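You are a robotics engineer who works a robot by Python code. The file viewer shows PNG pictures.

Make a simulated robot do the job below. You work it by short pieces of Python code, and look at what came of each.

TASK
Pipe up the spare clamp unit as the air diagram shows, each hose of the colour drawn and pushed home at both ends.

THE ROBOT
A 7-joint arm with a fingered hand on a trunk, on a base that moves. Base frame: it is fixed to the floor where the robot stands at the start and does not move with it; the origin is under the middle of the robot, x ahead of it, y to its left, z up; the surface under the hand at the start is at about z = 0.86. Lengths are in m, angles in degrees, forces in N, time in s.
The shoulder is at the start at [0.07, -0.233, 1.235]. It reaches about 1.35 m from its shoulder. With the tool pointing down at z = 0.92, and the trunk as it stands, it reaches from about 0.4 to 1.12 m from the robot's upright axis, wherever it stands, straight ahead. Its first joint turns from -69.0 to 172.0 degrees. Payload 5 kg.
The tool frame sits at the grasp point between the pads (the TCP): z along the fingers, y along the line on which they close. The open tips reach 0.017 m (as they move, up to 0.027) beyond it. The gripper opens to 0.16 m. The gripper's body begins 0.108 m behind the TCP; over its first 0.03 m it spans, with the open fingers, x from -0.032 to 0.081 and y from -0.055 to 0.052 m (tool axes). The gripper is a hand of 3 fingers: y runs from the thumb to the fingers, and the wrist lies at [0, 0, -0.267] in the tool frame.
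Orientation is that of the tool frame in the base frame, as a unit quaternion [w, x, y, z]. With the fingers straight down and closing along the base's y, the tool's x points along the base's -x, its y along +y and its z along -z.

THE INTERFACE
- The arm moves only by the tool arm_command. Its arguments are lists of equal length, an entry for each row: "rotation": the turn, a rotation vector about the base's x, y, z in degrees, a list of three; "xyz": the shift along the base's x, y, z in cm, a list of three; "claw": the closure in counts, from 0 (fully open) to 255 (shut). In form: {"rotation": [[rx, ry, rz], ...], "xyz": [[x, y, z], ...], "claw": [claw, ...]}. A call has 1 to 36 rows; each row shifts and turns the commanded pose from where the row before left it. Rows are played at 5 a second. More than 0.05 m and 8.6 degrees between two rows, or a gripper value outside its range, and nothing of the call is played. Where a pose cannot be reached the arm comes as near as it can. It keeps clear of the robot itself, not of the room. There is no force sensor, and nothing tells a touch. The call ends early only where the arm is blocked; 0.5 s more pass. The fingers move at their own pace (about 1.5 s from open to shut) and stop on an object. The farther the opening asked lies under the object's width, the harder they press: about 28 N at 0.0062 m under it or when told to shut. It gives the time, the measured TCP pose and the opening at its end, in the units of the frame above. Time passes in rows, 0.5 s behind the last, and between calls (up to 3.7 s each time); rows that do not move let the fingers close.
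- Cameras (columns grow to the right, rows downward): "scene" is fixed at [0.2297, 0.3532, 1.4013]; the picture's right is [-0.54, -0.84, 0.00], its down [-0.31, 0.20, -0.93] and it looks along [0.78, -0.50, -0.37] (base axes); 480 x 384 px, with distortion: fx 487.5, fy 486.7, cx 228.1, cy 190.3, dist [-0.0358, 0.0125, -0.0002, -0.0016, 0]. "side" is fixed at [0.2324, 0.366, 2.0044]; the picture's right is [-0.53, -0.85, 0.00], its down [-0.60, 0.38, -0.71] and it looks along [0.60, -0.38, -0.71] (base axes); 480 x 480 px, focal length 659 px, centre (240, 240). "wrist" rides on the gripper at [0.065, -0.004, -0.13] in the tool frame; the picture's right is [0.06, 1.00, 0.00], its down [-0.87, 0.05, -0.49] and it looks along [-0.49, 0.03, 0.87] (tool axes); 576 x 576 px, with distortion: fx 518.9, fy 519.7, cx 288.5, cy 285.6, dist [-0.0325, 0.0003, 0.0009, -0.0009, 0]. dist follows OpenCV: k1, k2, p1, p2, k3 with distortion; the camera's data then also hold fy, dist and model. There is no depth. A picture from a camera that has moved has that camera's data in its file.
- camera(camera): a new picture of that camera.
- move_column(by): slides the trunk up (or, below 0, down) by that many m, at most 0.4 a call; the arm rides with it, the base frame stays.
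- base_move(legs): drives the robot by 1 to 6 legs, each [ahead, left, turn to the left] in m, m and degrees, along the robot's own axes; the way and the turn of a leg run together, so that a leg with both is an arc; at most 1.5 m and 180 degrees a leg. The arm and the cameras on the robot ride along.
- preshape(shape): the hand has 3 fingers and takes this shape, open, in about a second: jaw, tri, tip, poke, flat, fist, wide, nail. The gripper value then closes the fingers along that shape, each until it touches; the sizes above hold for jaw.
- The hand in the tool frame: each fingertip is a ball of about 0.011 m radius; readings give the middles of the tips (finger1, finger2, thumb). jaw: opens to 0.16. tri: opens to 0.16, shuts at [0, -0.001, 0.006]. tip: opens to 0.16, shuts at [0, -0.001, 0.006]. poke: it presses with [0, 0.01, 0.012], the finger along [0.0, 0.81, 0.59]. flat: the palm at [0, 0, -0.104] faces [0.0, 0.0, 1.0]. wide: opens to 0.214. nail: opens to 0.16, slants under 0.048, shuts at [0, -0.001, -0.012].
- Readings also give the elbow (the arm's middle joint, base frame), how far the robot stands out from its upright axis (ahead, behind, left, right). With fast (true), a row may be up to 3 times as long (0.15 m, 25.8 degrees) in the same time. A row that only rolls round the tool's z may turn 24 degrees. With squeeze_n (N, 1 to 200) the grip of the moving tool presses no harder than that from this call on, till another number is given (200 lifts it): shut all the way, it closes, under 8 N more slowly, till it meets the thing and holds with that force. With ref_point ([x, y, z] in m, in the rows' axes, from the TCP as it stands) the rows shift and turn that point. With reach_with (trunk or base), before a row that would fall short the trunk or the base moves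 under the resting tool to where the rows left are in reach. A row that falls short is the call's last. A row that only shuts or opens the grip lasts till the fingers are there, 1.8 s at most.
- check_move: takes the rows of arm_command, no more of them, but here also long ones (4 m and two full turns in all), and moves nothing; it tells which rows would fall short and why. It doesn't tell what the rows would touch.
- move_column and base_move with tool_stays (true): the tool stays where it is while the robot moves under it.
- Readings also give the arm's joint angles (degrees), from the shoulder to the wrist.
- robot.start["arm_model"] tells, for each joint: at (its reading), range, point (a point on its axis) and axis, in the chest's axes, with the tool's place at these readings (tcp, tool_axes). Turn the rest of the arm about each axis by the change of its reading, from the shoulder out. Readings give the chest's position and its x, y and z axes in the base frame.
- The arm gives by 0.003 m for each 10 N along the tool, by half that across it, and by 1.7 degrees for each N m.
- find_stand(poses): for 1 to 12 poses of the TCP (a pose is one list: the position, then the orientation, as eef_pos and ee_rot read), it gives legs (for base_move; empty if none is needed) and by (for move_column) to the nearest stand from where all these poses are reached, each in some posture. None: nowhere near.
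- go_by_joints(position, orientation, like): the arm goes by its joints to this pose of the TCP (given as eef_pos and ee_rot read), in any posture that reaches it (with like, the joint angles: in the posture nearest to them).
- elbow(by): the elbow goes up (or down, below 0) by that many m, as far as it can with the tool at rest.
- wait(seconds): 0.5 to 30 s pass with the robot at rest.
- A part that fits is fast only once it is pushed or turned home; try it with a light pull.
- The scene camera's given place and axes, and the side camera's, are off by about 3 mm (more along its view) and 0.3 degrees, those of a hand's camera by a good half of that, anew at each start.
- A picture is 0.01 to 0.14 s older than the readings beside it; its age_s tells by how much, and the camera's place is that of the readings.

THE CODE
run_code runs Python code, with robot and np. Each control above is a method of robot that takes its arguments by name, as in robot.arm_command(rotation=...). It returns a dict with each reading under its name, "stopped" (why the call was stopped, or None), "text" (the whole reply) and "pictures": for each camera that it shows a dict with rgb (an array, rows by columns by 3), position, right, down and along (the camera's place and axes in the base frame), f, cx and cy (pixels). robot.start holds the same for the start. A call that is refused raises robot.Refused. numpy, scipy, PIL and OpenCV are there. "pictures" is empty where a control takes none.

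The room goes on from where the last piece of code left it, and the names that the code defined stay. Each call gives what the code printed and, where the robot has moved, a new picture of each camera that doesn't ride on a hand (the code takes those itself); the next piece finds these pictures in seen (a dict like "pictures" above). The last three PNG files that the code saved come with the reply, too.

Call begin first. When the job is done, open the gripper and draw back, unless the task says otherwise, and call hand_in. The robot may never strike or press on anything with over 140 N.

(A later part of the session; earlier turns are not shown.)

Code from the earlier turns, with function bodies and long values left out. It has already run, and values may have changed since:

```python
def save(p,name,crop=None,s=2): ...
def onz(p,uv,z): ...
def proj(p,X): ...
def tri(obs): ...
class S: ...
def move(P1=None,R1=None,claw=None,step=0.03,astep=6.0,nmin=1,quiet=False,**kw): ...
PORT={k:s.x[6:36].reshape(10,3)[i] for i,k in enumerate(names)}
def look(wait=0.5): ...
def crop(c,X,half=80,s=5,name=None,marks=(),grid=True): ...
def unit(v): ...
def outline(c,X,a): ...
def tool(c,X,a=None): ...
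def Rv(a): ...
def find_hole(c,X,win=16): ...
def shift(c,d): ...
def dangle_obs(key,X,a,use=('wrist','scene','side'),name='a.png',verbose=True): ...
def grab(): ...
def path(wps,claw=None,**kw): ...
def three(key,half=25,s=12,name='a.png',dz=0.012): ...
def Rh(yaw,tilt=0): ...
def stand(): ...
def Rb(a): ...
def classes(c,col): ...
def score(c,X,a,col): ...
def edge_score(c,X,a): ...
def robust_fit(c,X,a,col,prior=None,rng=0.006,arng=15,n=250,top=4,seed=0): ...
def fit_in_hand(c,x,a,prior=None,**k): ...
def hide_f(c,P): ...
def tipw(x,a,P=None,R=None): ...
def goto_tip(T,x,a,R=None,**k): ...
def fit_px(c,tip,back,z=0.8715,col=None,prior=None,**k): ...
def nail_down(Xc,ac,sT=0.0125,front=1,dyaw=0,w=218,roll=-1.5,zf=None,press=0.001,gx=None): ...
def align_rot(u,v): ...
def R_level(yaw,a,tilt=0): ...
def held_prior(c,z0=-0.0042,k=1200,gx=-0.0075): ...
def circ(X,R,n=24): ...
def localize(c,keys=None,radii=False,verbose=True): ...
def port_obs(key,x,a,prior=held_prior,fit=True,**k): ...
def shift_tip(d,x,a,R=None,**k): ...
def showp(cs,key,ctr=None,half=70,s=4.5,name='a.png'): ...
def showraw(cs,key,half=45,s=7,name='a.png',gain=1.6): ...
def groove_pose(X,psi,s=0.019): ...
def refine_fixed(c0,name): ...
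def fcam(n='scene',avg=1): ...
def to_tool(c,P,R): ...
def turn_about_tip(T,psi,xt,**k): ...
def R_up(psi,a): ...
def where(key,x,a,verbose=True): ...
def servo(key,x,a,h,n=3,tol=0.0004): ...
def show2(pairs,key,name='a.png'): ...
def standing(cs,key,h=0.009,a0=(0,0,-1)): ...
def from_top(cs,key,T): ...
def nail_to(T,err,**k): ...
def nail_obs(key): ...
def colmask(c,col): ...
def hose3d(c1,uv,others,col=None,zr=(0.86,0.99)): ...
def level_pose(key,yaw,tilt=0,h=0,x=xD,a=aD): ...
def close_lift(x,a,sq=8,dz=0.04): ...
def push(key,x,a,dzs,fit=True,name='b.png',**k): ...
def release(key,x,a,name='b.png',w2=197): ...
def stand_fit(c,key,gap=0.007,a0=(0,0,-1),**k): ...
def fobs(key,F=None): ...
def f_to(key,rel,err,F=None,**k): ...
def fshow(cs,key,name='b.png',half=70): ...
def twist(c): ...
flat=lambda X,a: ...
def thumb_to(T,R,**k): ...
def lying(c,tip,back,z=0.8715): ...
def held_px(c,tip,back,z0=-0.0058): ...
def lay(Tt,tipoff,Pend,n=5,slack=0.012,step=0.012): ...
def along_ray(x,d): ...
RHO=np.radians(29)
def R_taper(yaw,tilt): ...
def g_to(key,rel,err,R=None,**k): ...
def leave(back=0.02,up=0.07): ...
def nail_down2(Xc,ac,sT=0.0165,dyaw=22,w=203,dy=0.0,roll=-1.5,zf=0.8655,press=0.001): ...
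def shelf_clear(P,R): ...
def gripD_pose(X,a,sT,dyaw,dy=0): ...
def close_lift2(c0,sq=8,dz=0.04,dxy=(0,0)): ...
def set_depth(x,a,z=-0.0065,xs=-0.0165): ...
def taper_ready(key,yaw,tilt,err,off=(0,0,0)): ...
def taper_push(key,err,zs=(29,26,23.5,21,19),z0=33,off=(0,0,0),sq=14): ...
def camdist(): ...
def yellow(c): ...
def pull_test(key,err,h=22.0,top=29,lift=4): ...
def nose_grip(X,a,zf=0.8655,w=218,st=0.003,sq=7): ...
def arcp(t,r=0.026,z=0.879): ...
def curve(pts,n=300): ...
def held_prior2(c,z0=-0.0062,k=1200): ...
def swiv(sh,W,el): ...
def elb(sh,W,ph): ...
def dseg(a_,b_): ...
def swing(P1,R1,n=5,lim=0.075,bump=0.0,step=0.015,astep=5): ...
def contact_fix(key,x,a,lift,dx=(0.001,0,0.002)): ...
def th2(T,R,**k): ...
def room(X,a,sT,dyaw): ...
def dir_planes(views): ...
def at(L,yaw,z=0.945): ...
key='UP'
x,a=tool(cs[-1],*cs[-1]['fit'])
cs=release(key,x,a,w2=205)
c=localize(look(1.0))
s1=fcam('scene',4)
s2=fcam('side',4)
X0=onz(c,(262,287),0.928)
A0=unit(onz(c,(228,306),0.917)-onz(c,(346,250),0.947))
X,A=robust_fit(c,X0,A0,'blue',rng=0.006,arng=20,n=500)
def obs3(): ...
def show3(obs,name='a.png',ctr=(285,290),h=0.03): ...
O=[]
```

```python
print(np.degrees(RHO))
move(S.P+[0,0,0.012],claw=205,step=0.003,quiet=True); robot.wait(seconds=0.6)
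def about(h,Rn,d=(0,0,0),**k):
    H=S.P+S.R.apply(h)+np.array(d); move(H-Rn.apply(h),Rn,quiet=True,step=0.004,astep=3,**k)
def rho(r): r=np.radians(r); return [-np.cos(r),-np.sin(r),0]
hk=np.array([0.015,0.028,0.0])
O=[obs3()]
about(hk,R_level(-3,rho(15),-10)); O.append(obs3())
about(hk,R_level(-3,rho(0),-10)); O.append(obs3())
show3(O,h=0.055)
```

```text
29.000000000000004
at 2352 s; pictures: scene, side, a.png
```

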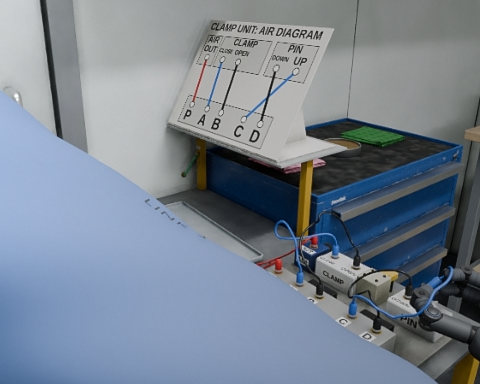

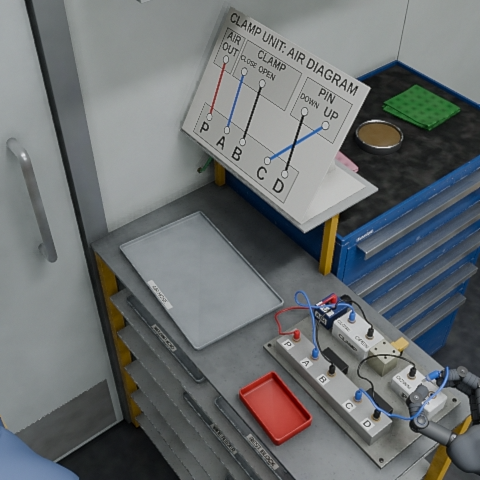

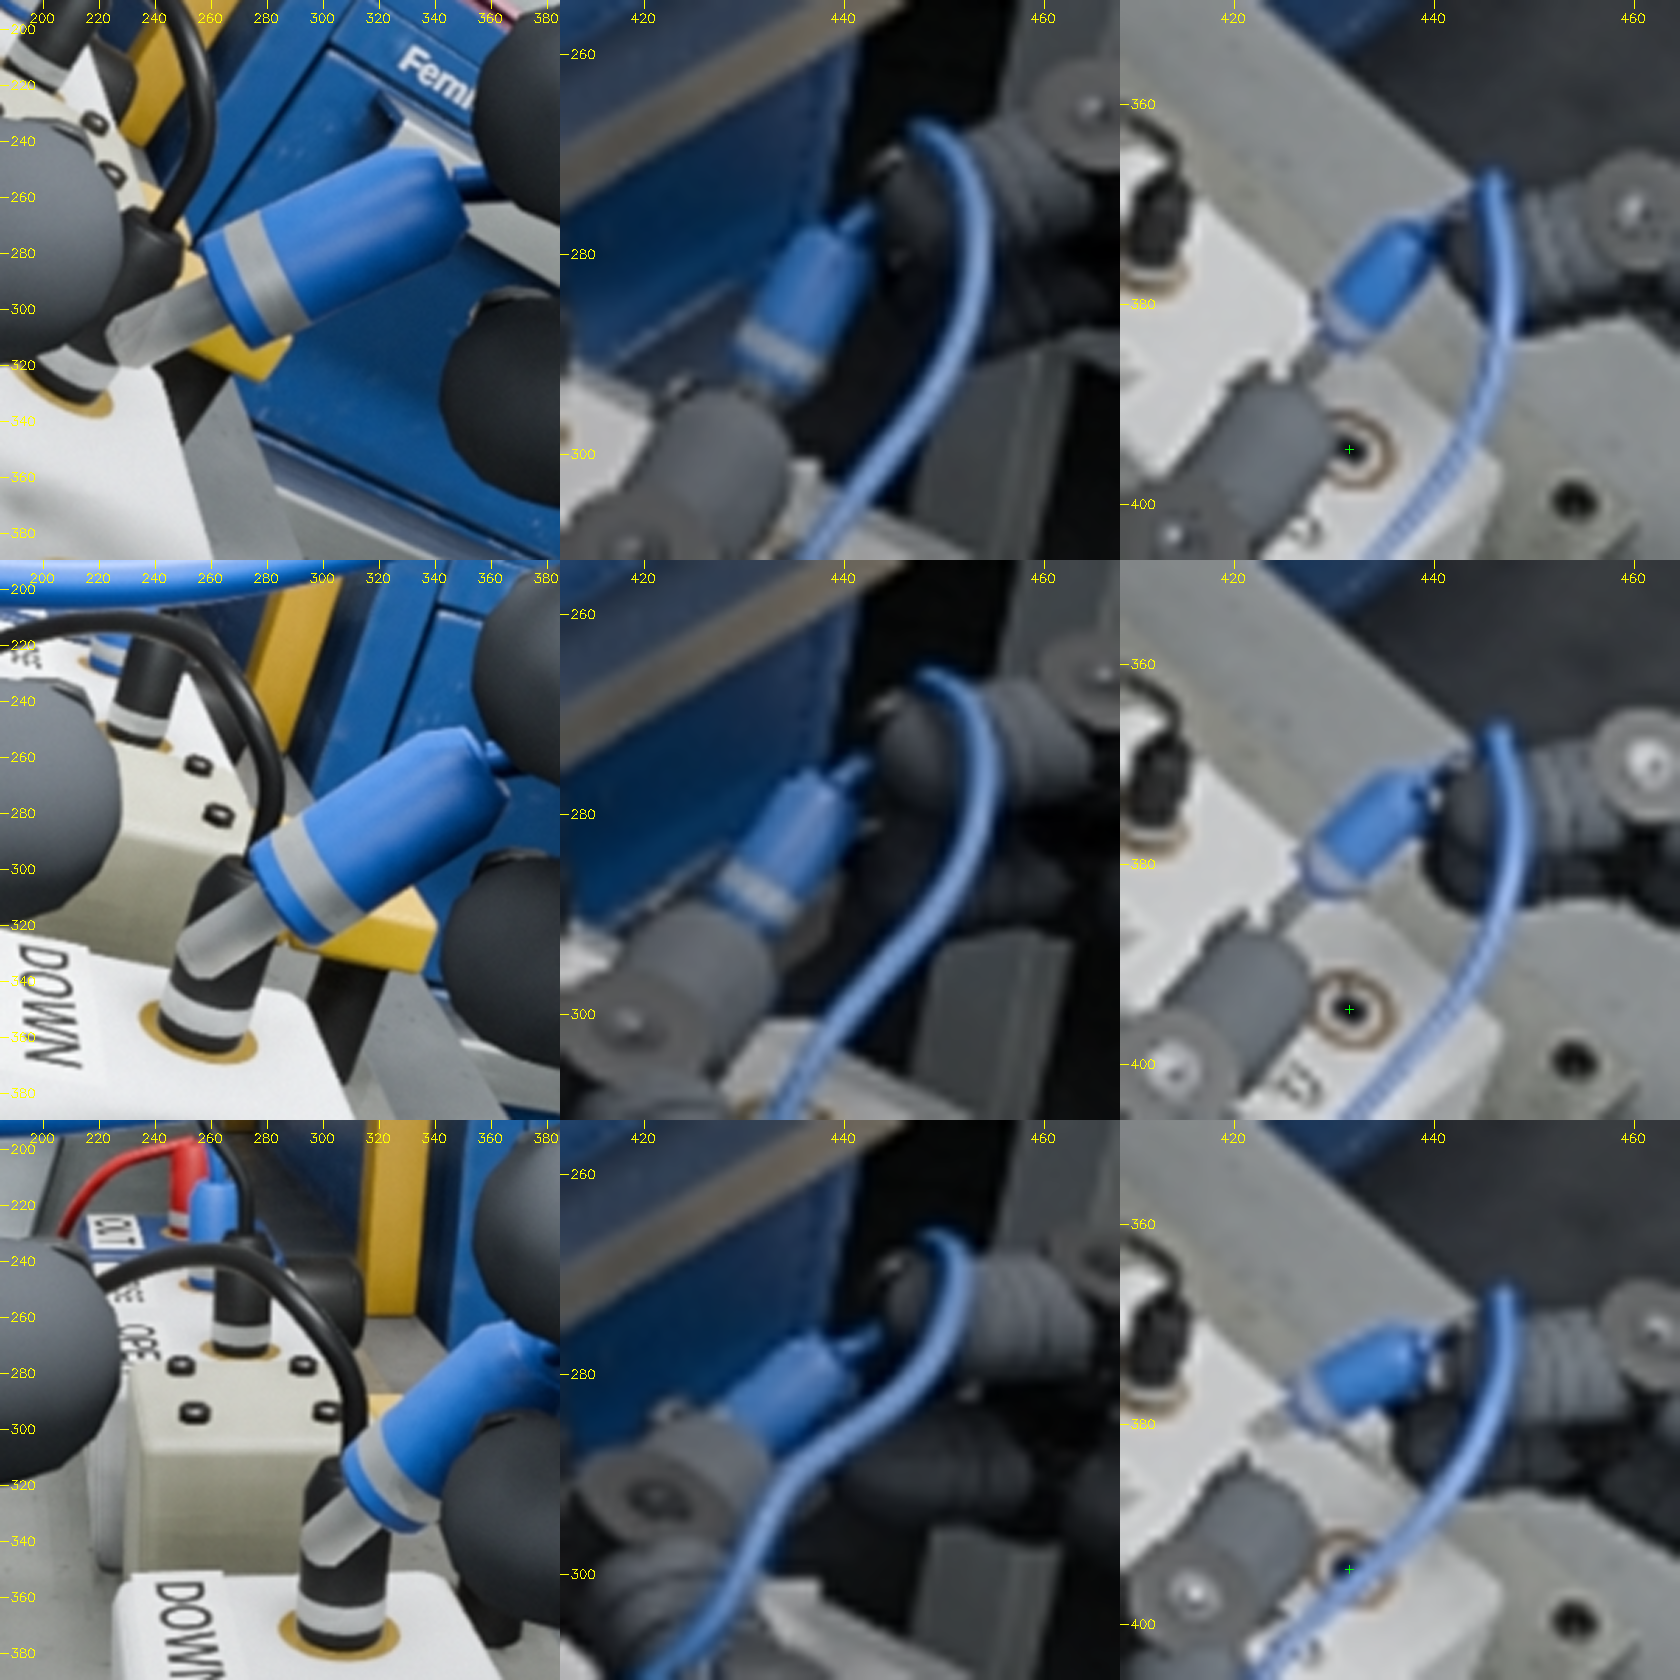

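```python
O=[]
about(hk,R_level(-3,rho(15),-10),d=(0,0,0.01))
about(hk,R_level(-16,rho(15),-10)); O.append(obs3()); print(camdist())
about(hk,R_level(-28,rho(15),-10)); O.append(obs3()); print(camdist(),S.last['joint angles'])
show3(O,h=0.065)
```

```text
(np.float64(0.243), array([0.2583, 0.2523, 1.1147]))
(np.float64(0.256), array([0.2544, 0.3131, 1.0827])) [16.8, 49.5, -30.4, 82.1, -14.5, 46.8, 120.3]
at 2358 s; pictures: scene, side, a.png
```

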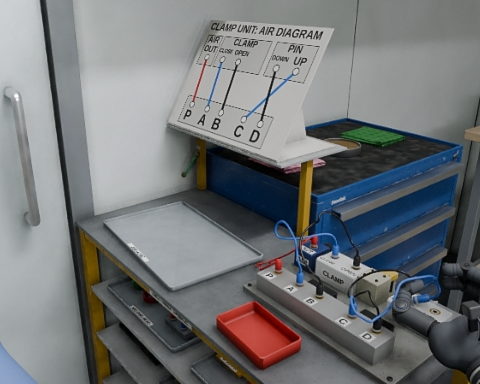

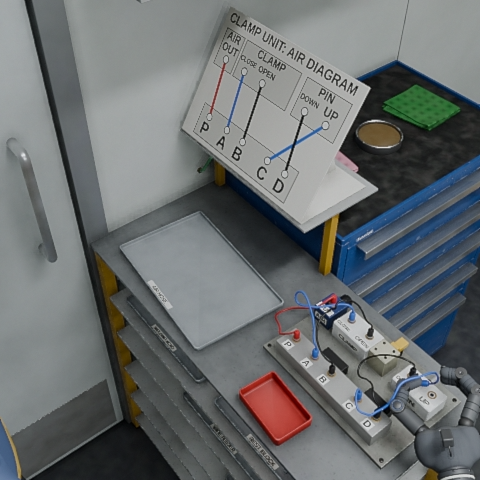

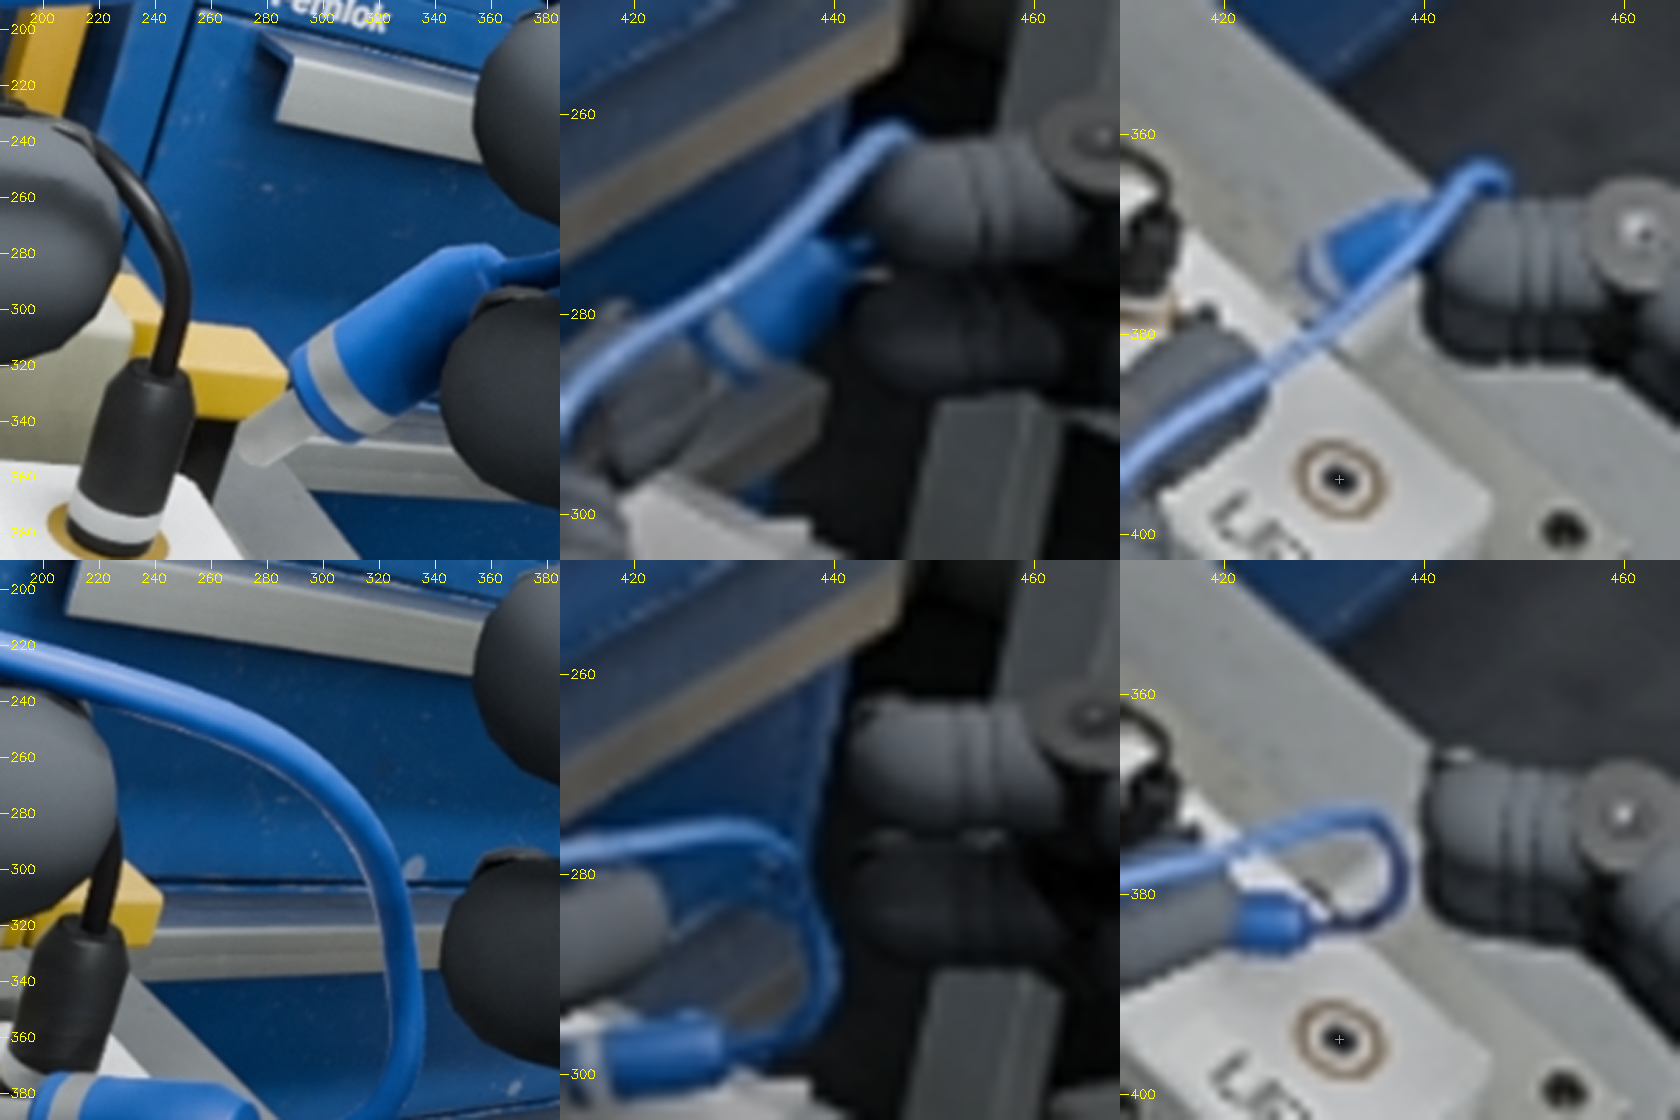

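```python
c,s1,s2=obs3()
save(c,'a.png',s=1.6)
save(np.hstack([crop(s,[0.63,-0.25,0.94],60,7.5) for s in (s1,s2)]),'b.png',s=1)
print(S.P,c['tips'])
```

```text
[ 0.6279 -0.2889  0.9773] [[ 0.0159  0.0259 -0.012 ]
 [-0.0146  0.0262 -0.0117]
 [-0.0001 -0.0286 -0.0129]]
at 2359 s; pictures: scene, side, a.png, b.png
```

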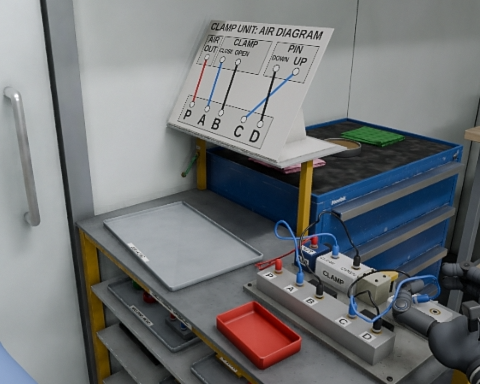

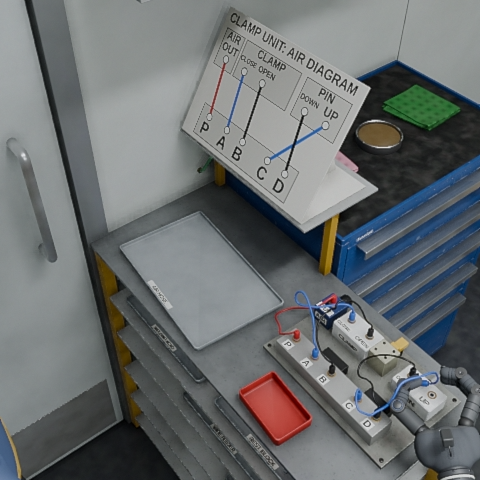

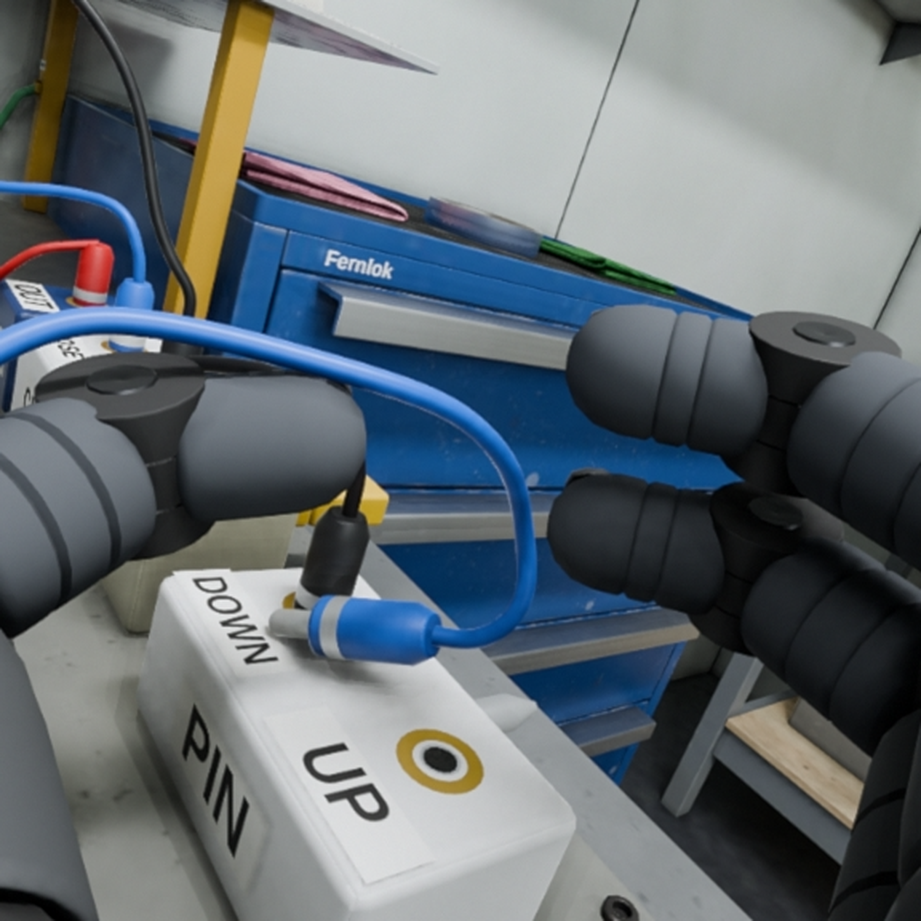

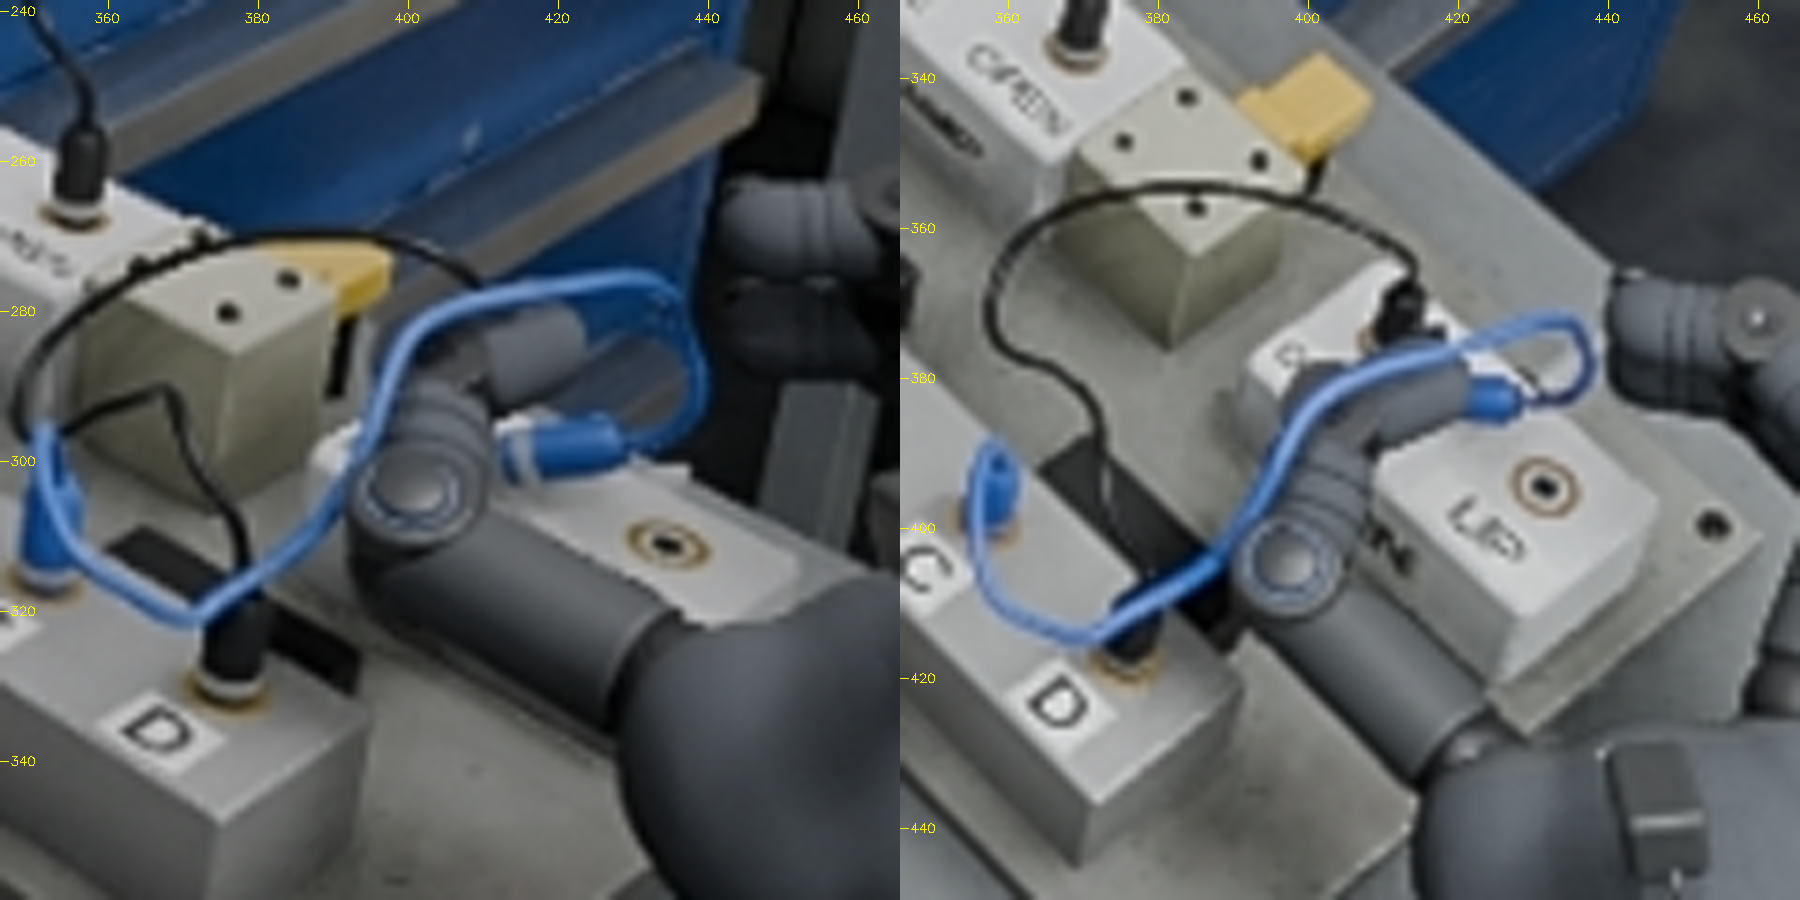

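```python
for nm,uw,us,ud in (('ring',(206,392),(415.5,299.2),None),('back',(272,397),(428.5,297.5),(428.3,383)),('hookmid',(329,340),(438.7,288),(437.7,378.5))):
    v=[(c,uw),(s1,us)]+([(s2,ud)] if ud else [])
    X,res=tri(v); print(nm,X,(X-PORT[key])*1e3,c['R'].inv().apply(X-c['P']),res)
for uv in [(310,397),(329,340),(318,290),(280,255),(230,234),(170,217),(110,204),(60,200),(10,211)]:
    X,sc=hose3d(c,uv,[s1,s2],zr=(0.91,1.02)); print(uv,X,round(sc,2),c['R'].inv().apply(X-c['P']))
```

```text
ring [ 0.6375 -0.2868  0.9218] [28.9817 14.8974 11.8649] [-0.0501 -0.0247  0.002 ] [[0.6, -1.4], [-0.0, 0.3]]
back [ 0.6242 -0.303   0.9276] [15.6969 -1.355  17.685 ] [-0.0491 -0.0031 -0.001 ] [[-0.2, 0.7], [0.3, -0.1], [-0.2, -0.1]]
hookmid [ 0.6122 -0.3068  0.9544] [ 3.6438 -5.0871 44.4425] [-0.0245  0.0127 -0.0052] [[-0.5, 5.9], [0.4, -1.4], [-0.6, 0.3]]
(310, 397) [ 0.6173 -0.3117  0.933 ] 0.73 [-0.0464  0.0088 -0.0021]
(329, 340) [ 0.693  -0.3841  0.9105] 1.9 [-0.0919  0.0261  0.0934]
(318, 290) [ 0.7611 -0.4237  0.91  ] 1.46 [-0.1062  0.0254  0.1708]
(280, 255) [ 0.6973 -0.34    0.9515] 1.58 [-0.0396 -0.0023  0.0837]
(230, 234) [ 0.6067 -0.2615  0.9845] 1.54 [ 0.0181 -0.0147 -0.0257]
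(170, 217) [ 0.8517 -0.3476  0.9145] 1.73 [-0.0812 -0.0815  0.2151]
(110, 204) [ 0.8497 -0.3042  0.9175] 1.18 [-0.0651 -0.1159  0.1939]
(60, 200) [ 0.863  -0.2763  0.9115] 1.54 [-0.0626 -0.1472  0.1915]
(10, 211) [ 0.6273 -0.2213  0.976 ] 0.77 [ 0.0217 -0.0605 -0.0278]
at 2359 s; pictures: none, as the robot has not moved
```

```python
O=[]
move(S.P+[-0.010,-0.005,0.002],step=0.003,quiet=True); O.append(obs3())
move(S.P+[-0.010,-0.006,0.0],step=0.003,quiet=True); O.append(obs3())
show3(O,ctr=(250,380),h=0.025)
```

```text
at 2363 s; pictures: scene, side, a.png
```

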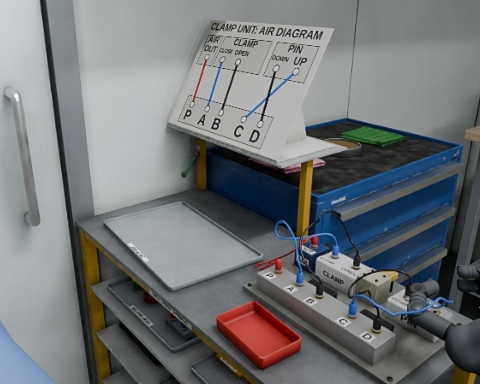

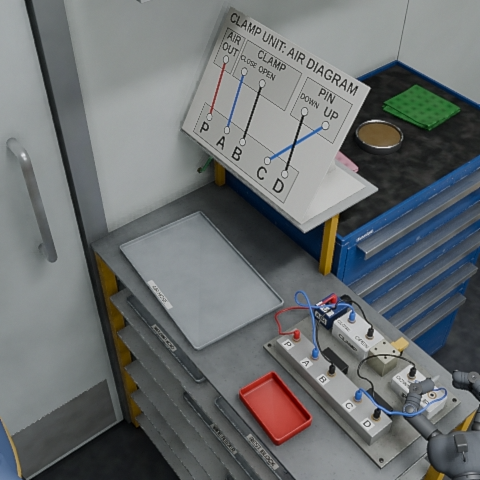

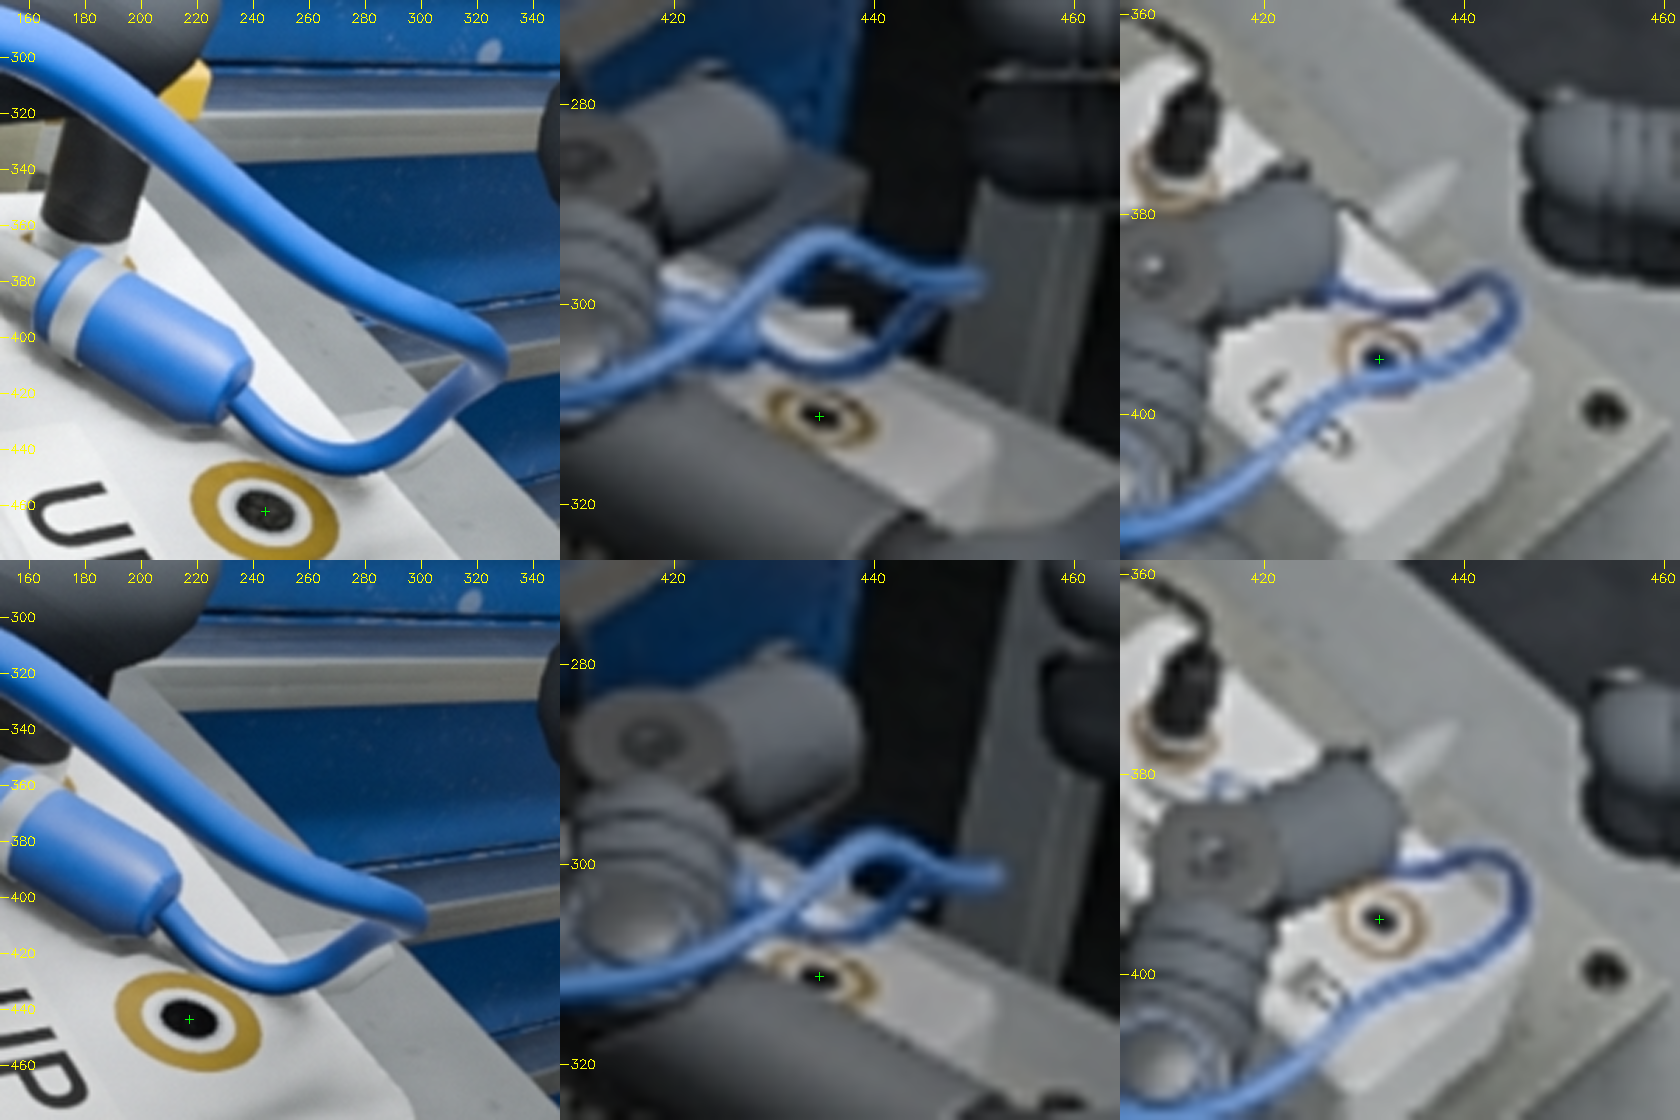

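```python
c,s1,s2=obs3()
save(c,'a.png',s=1.6)
save(np.hstack([crop(s,[0.61,-0.25,0.94],60,7.5) for s in (s1,s2)]),'b.png',s=1)
print(S.P,c['tips'],camdist())
```

```text
[ 0.6079 -0.2999  0.9793] [[ 0.0159  0.0259 -0.012 ]
 [-0.0146  0.0262 -0.0117]
 [-0.0001 -0.0286 -0.0129]] (np.float64(0.251), array([0.2516, 0.3038, 1.0909]))
at 2364 s; pictures: scene, side, a.png, b.png
```

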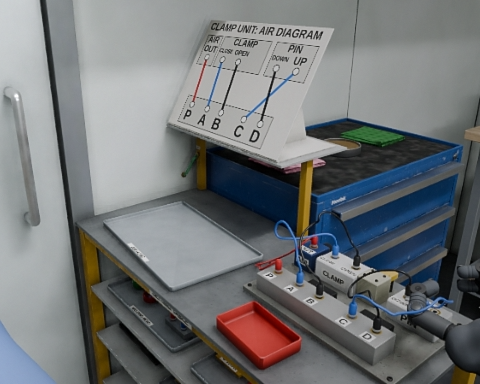

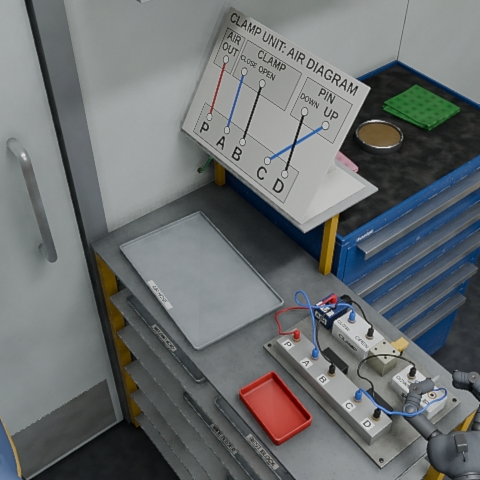

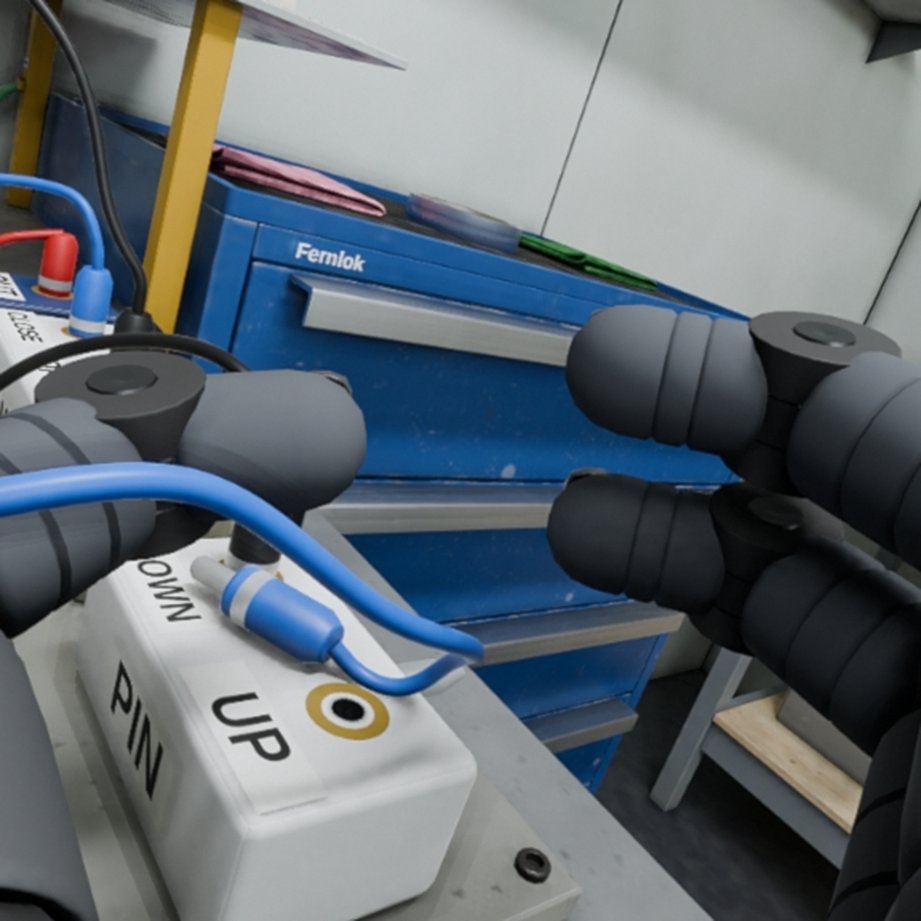

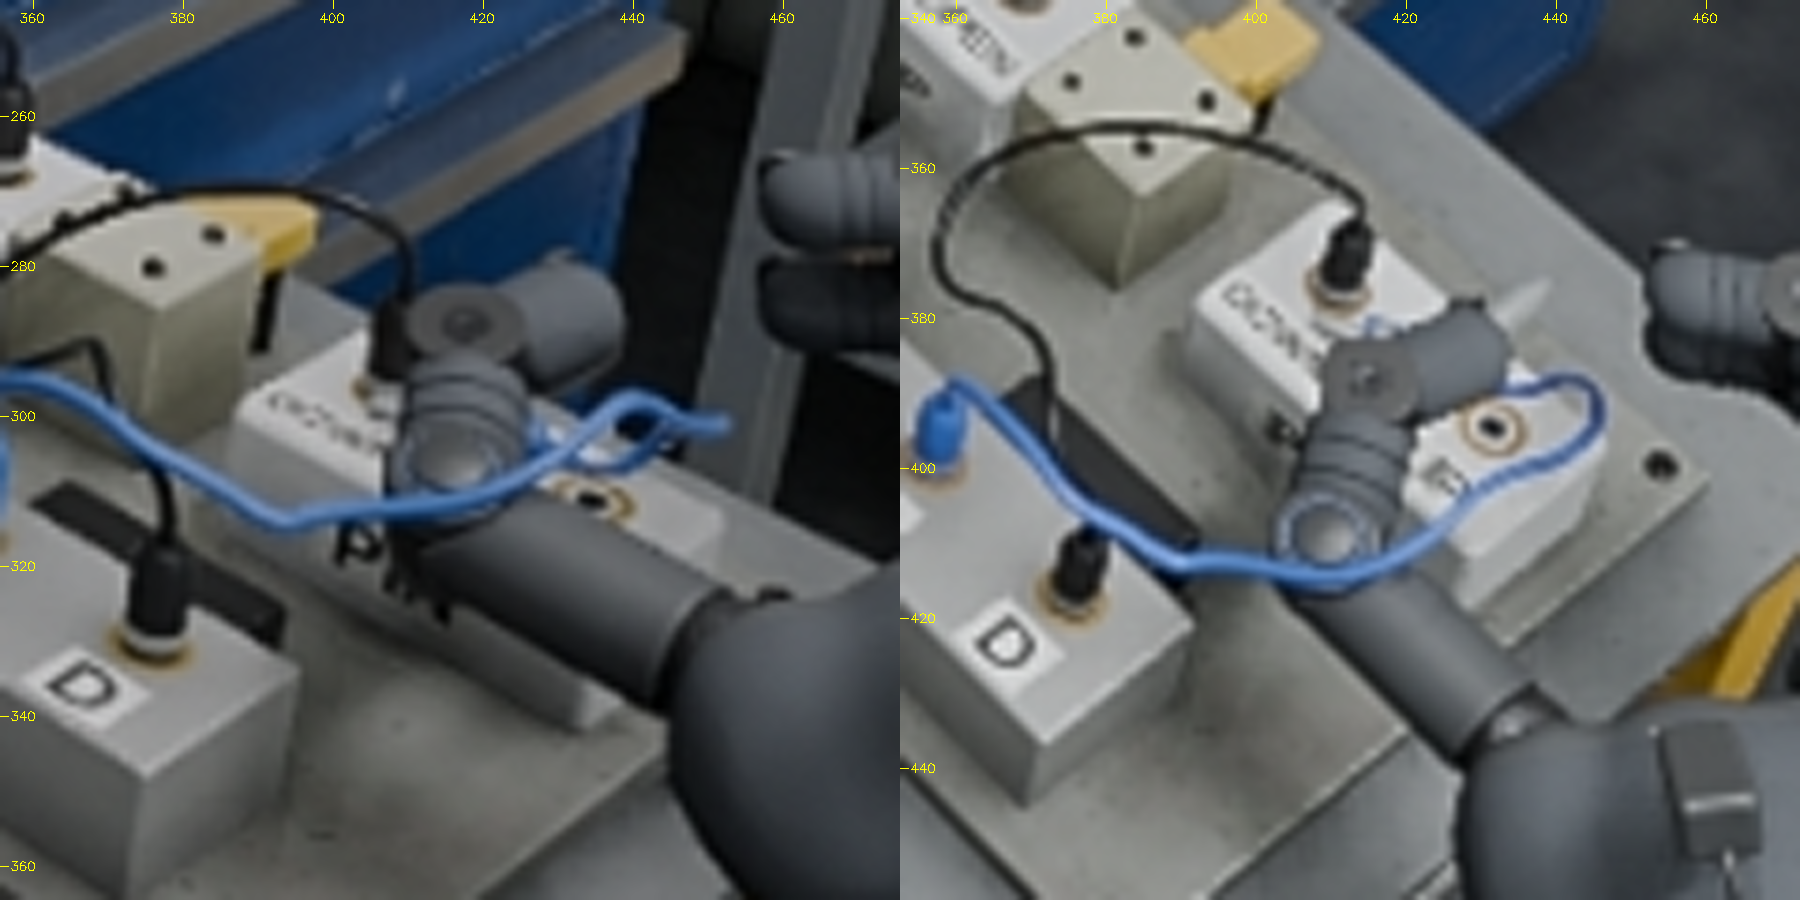

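```python
def show4(obs,name='a.png',ctr=[0.61,-0.27,0.93],half=45):
    rows=[]
    for c,s1,s2 in obs:
        rows.append(np.hstack([crop(c,(288,288),288,600/576)]+[crop(s,ctr,half,300/half) for s in (s1,s2)]))
    save(np.vstack(rows),name,s=1)
O=[]
about(np.zeros(3),R_level(-28,rho(28),-5),d=(0,0,-0.008)); O.append(obs3()); print(camdist())
about(np.zeros(3),R_level(-28,rho(40),0),d=(-0.006,0.004,-0.006)); O.append(obs3()); print(camdist())
show4(O)
```

```text
(np.float64(0.234), array([0.2358, 0.302 , 1.1112]))
(np.float64(0.207), array([0.2151, 0.2948, 1.1426]))
at 2368 s; pictures: scene, side, a.png
```

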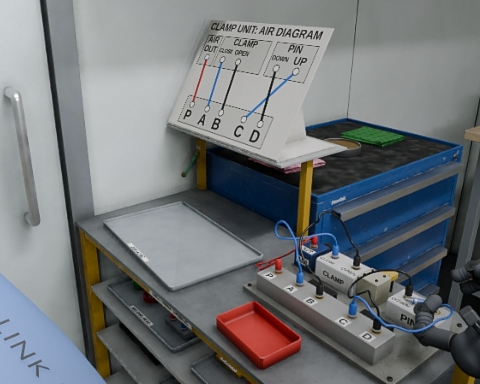

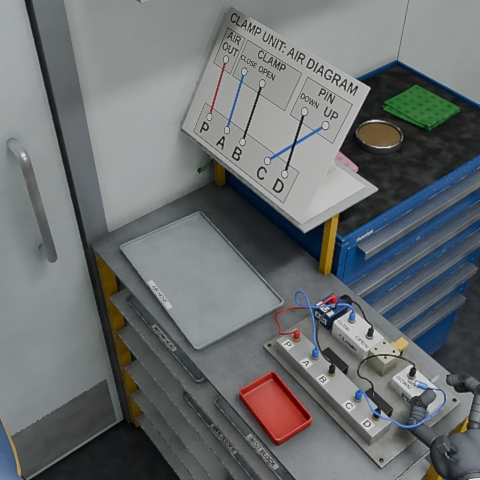

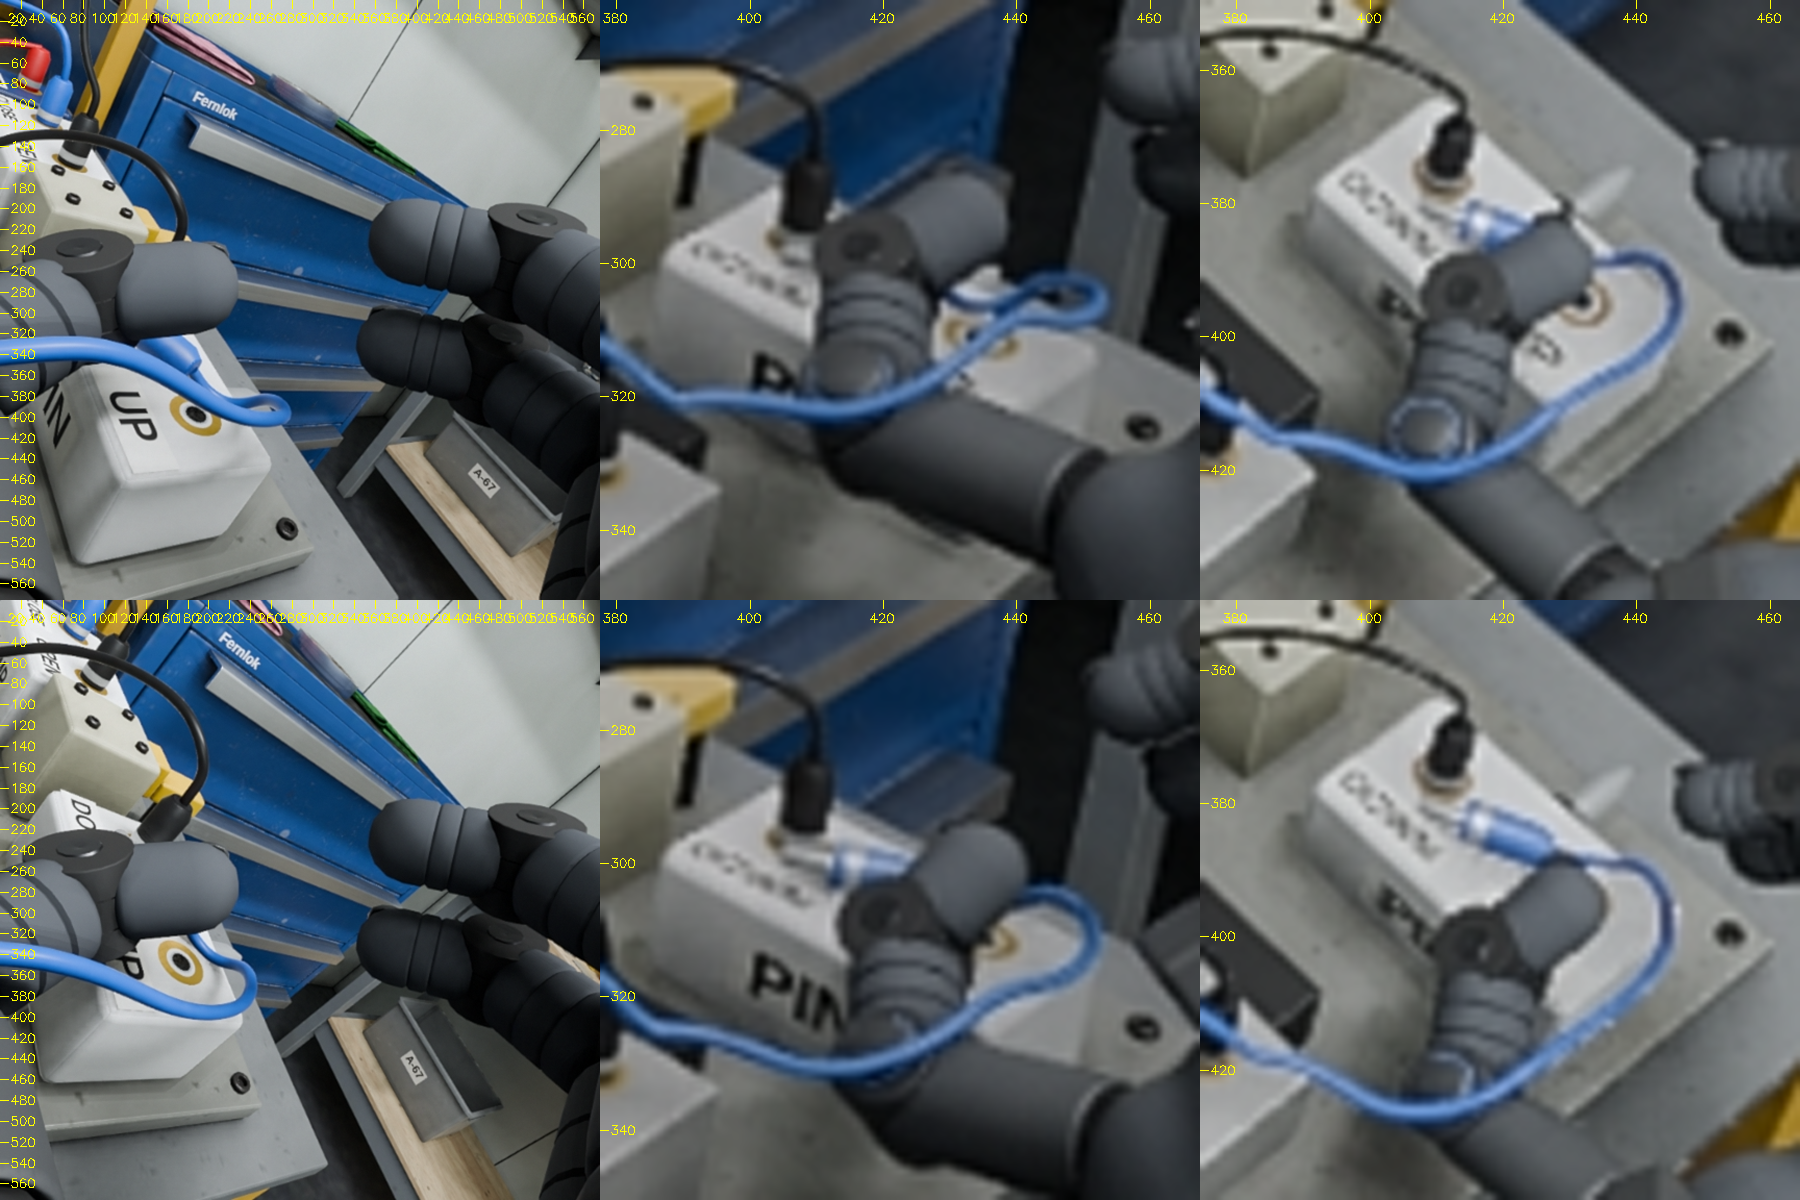

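```python
O=[]
for i in range(2):
    move(S.P+[-0.013,0.010,-0.005],step=0.003,quiet=True); O.append(obs3()); print(camdist())
show4(O,ctr=[0.60,-0.26,0.93])
```

```text
(np.float64(0.204), array([0.2105, 0.3048, 1.1457]))
(np.float64(0.199), array([0.2025, 0.3137, 1.1484]))
at 2373 s; pictures: scene, side, a.png
```

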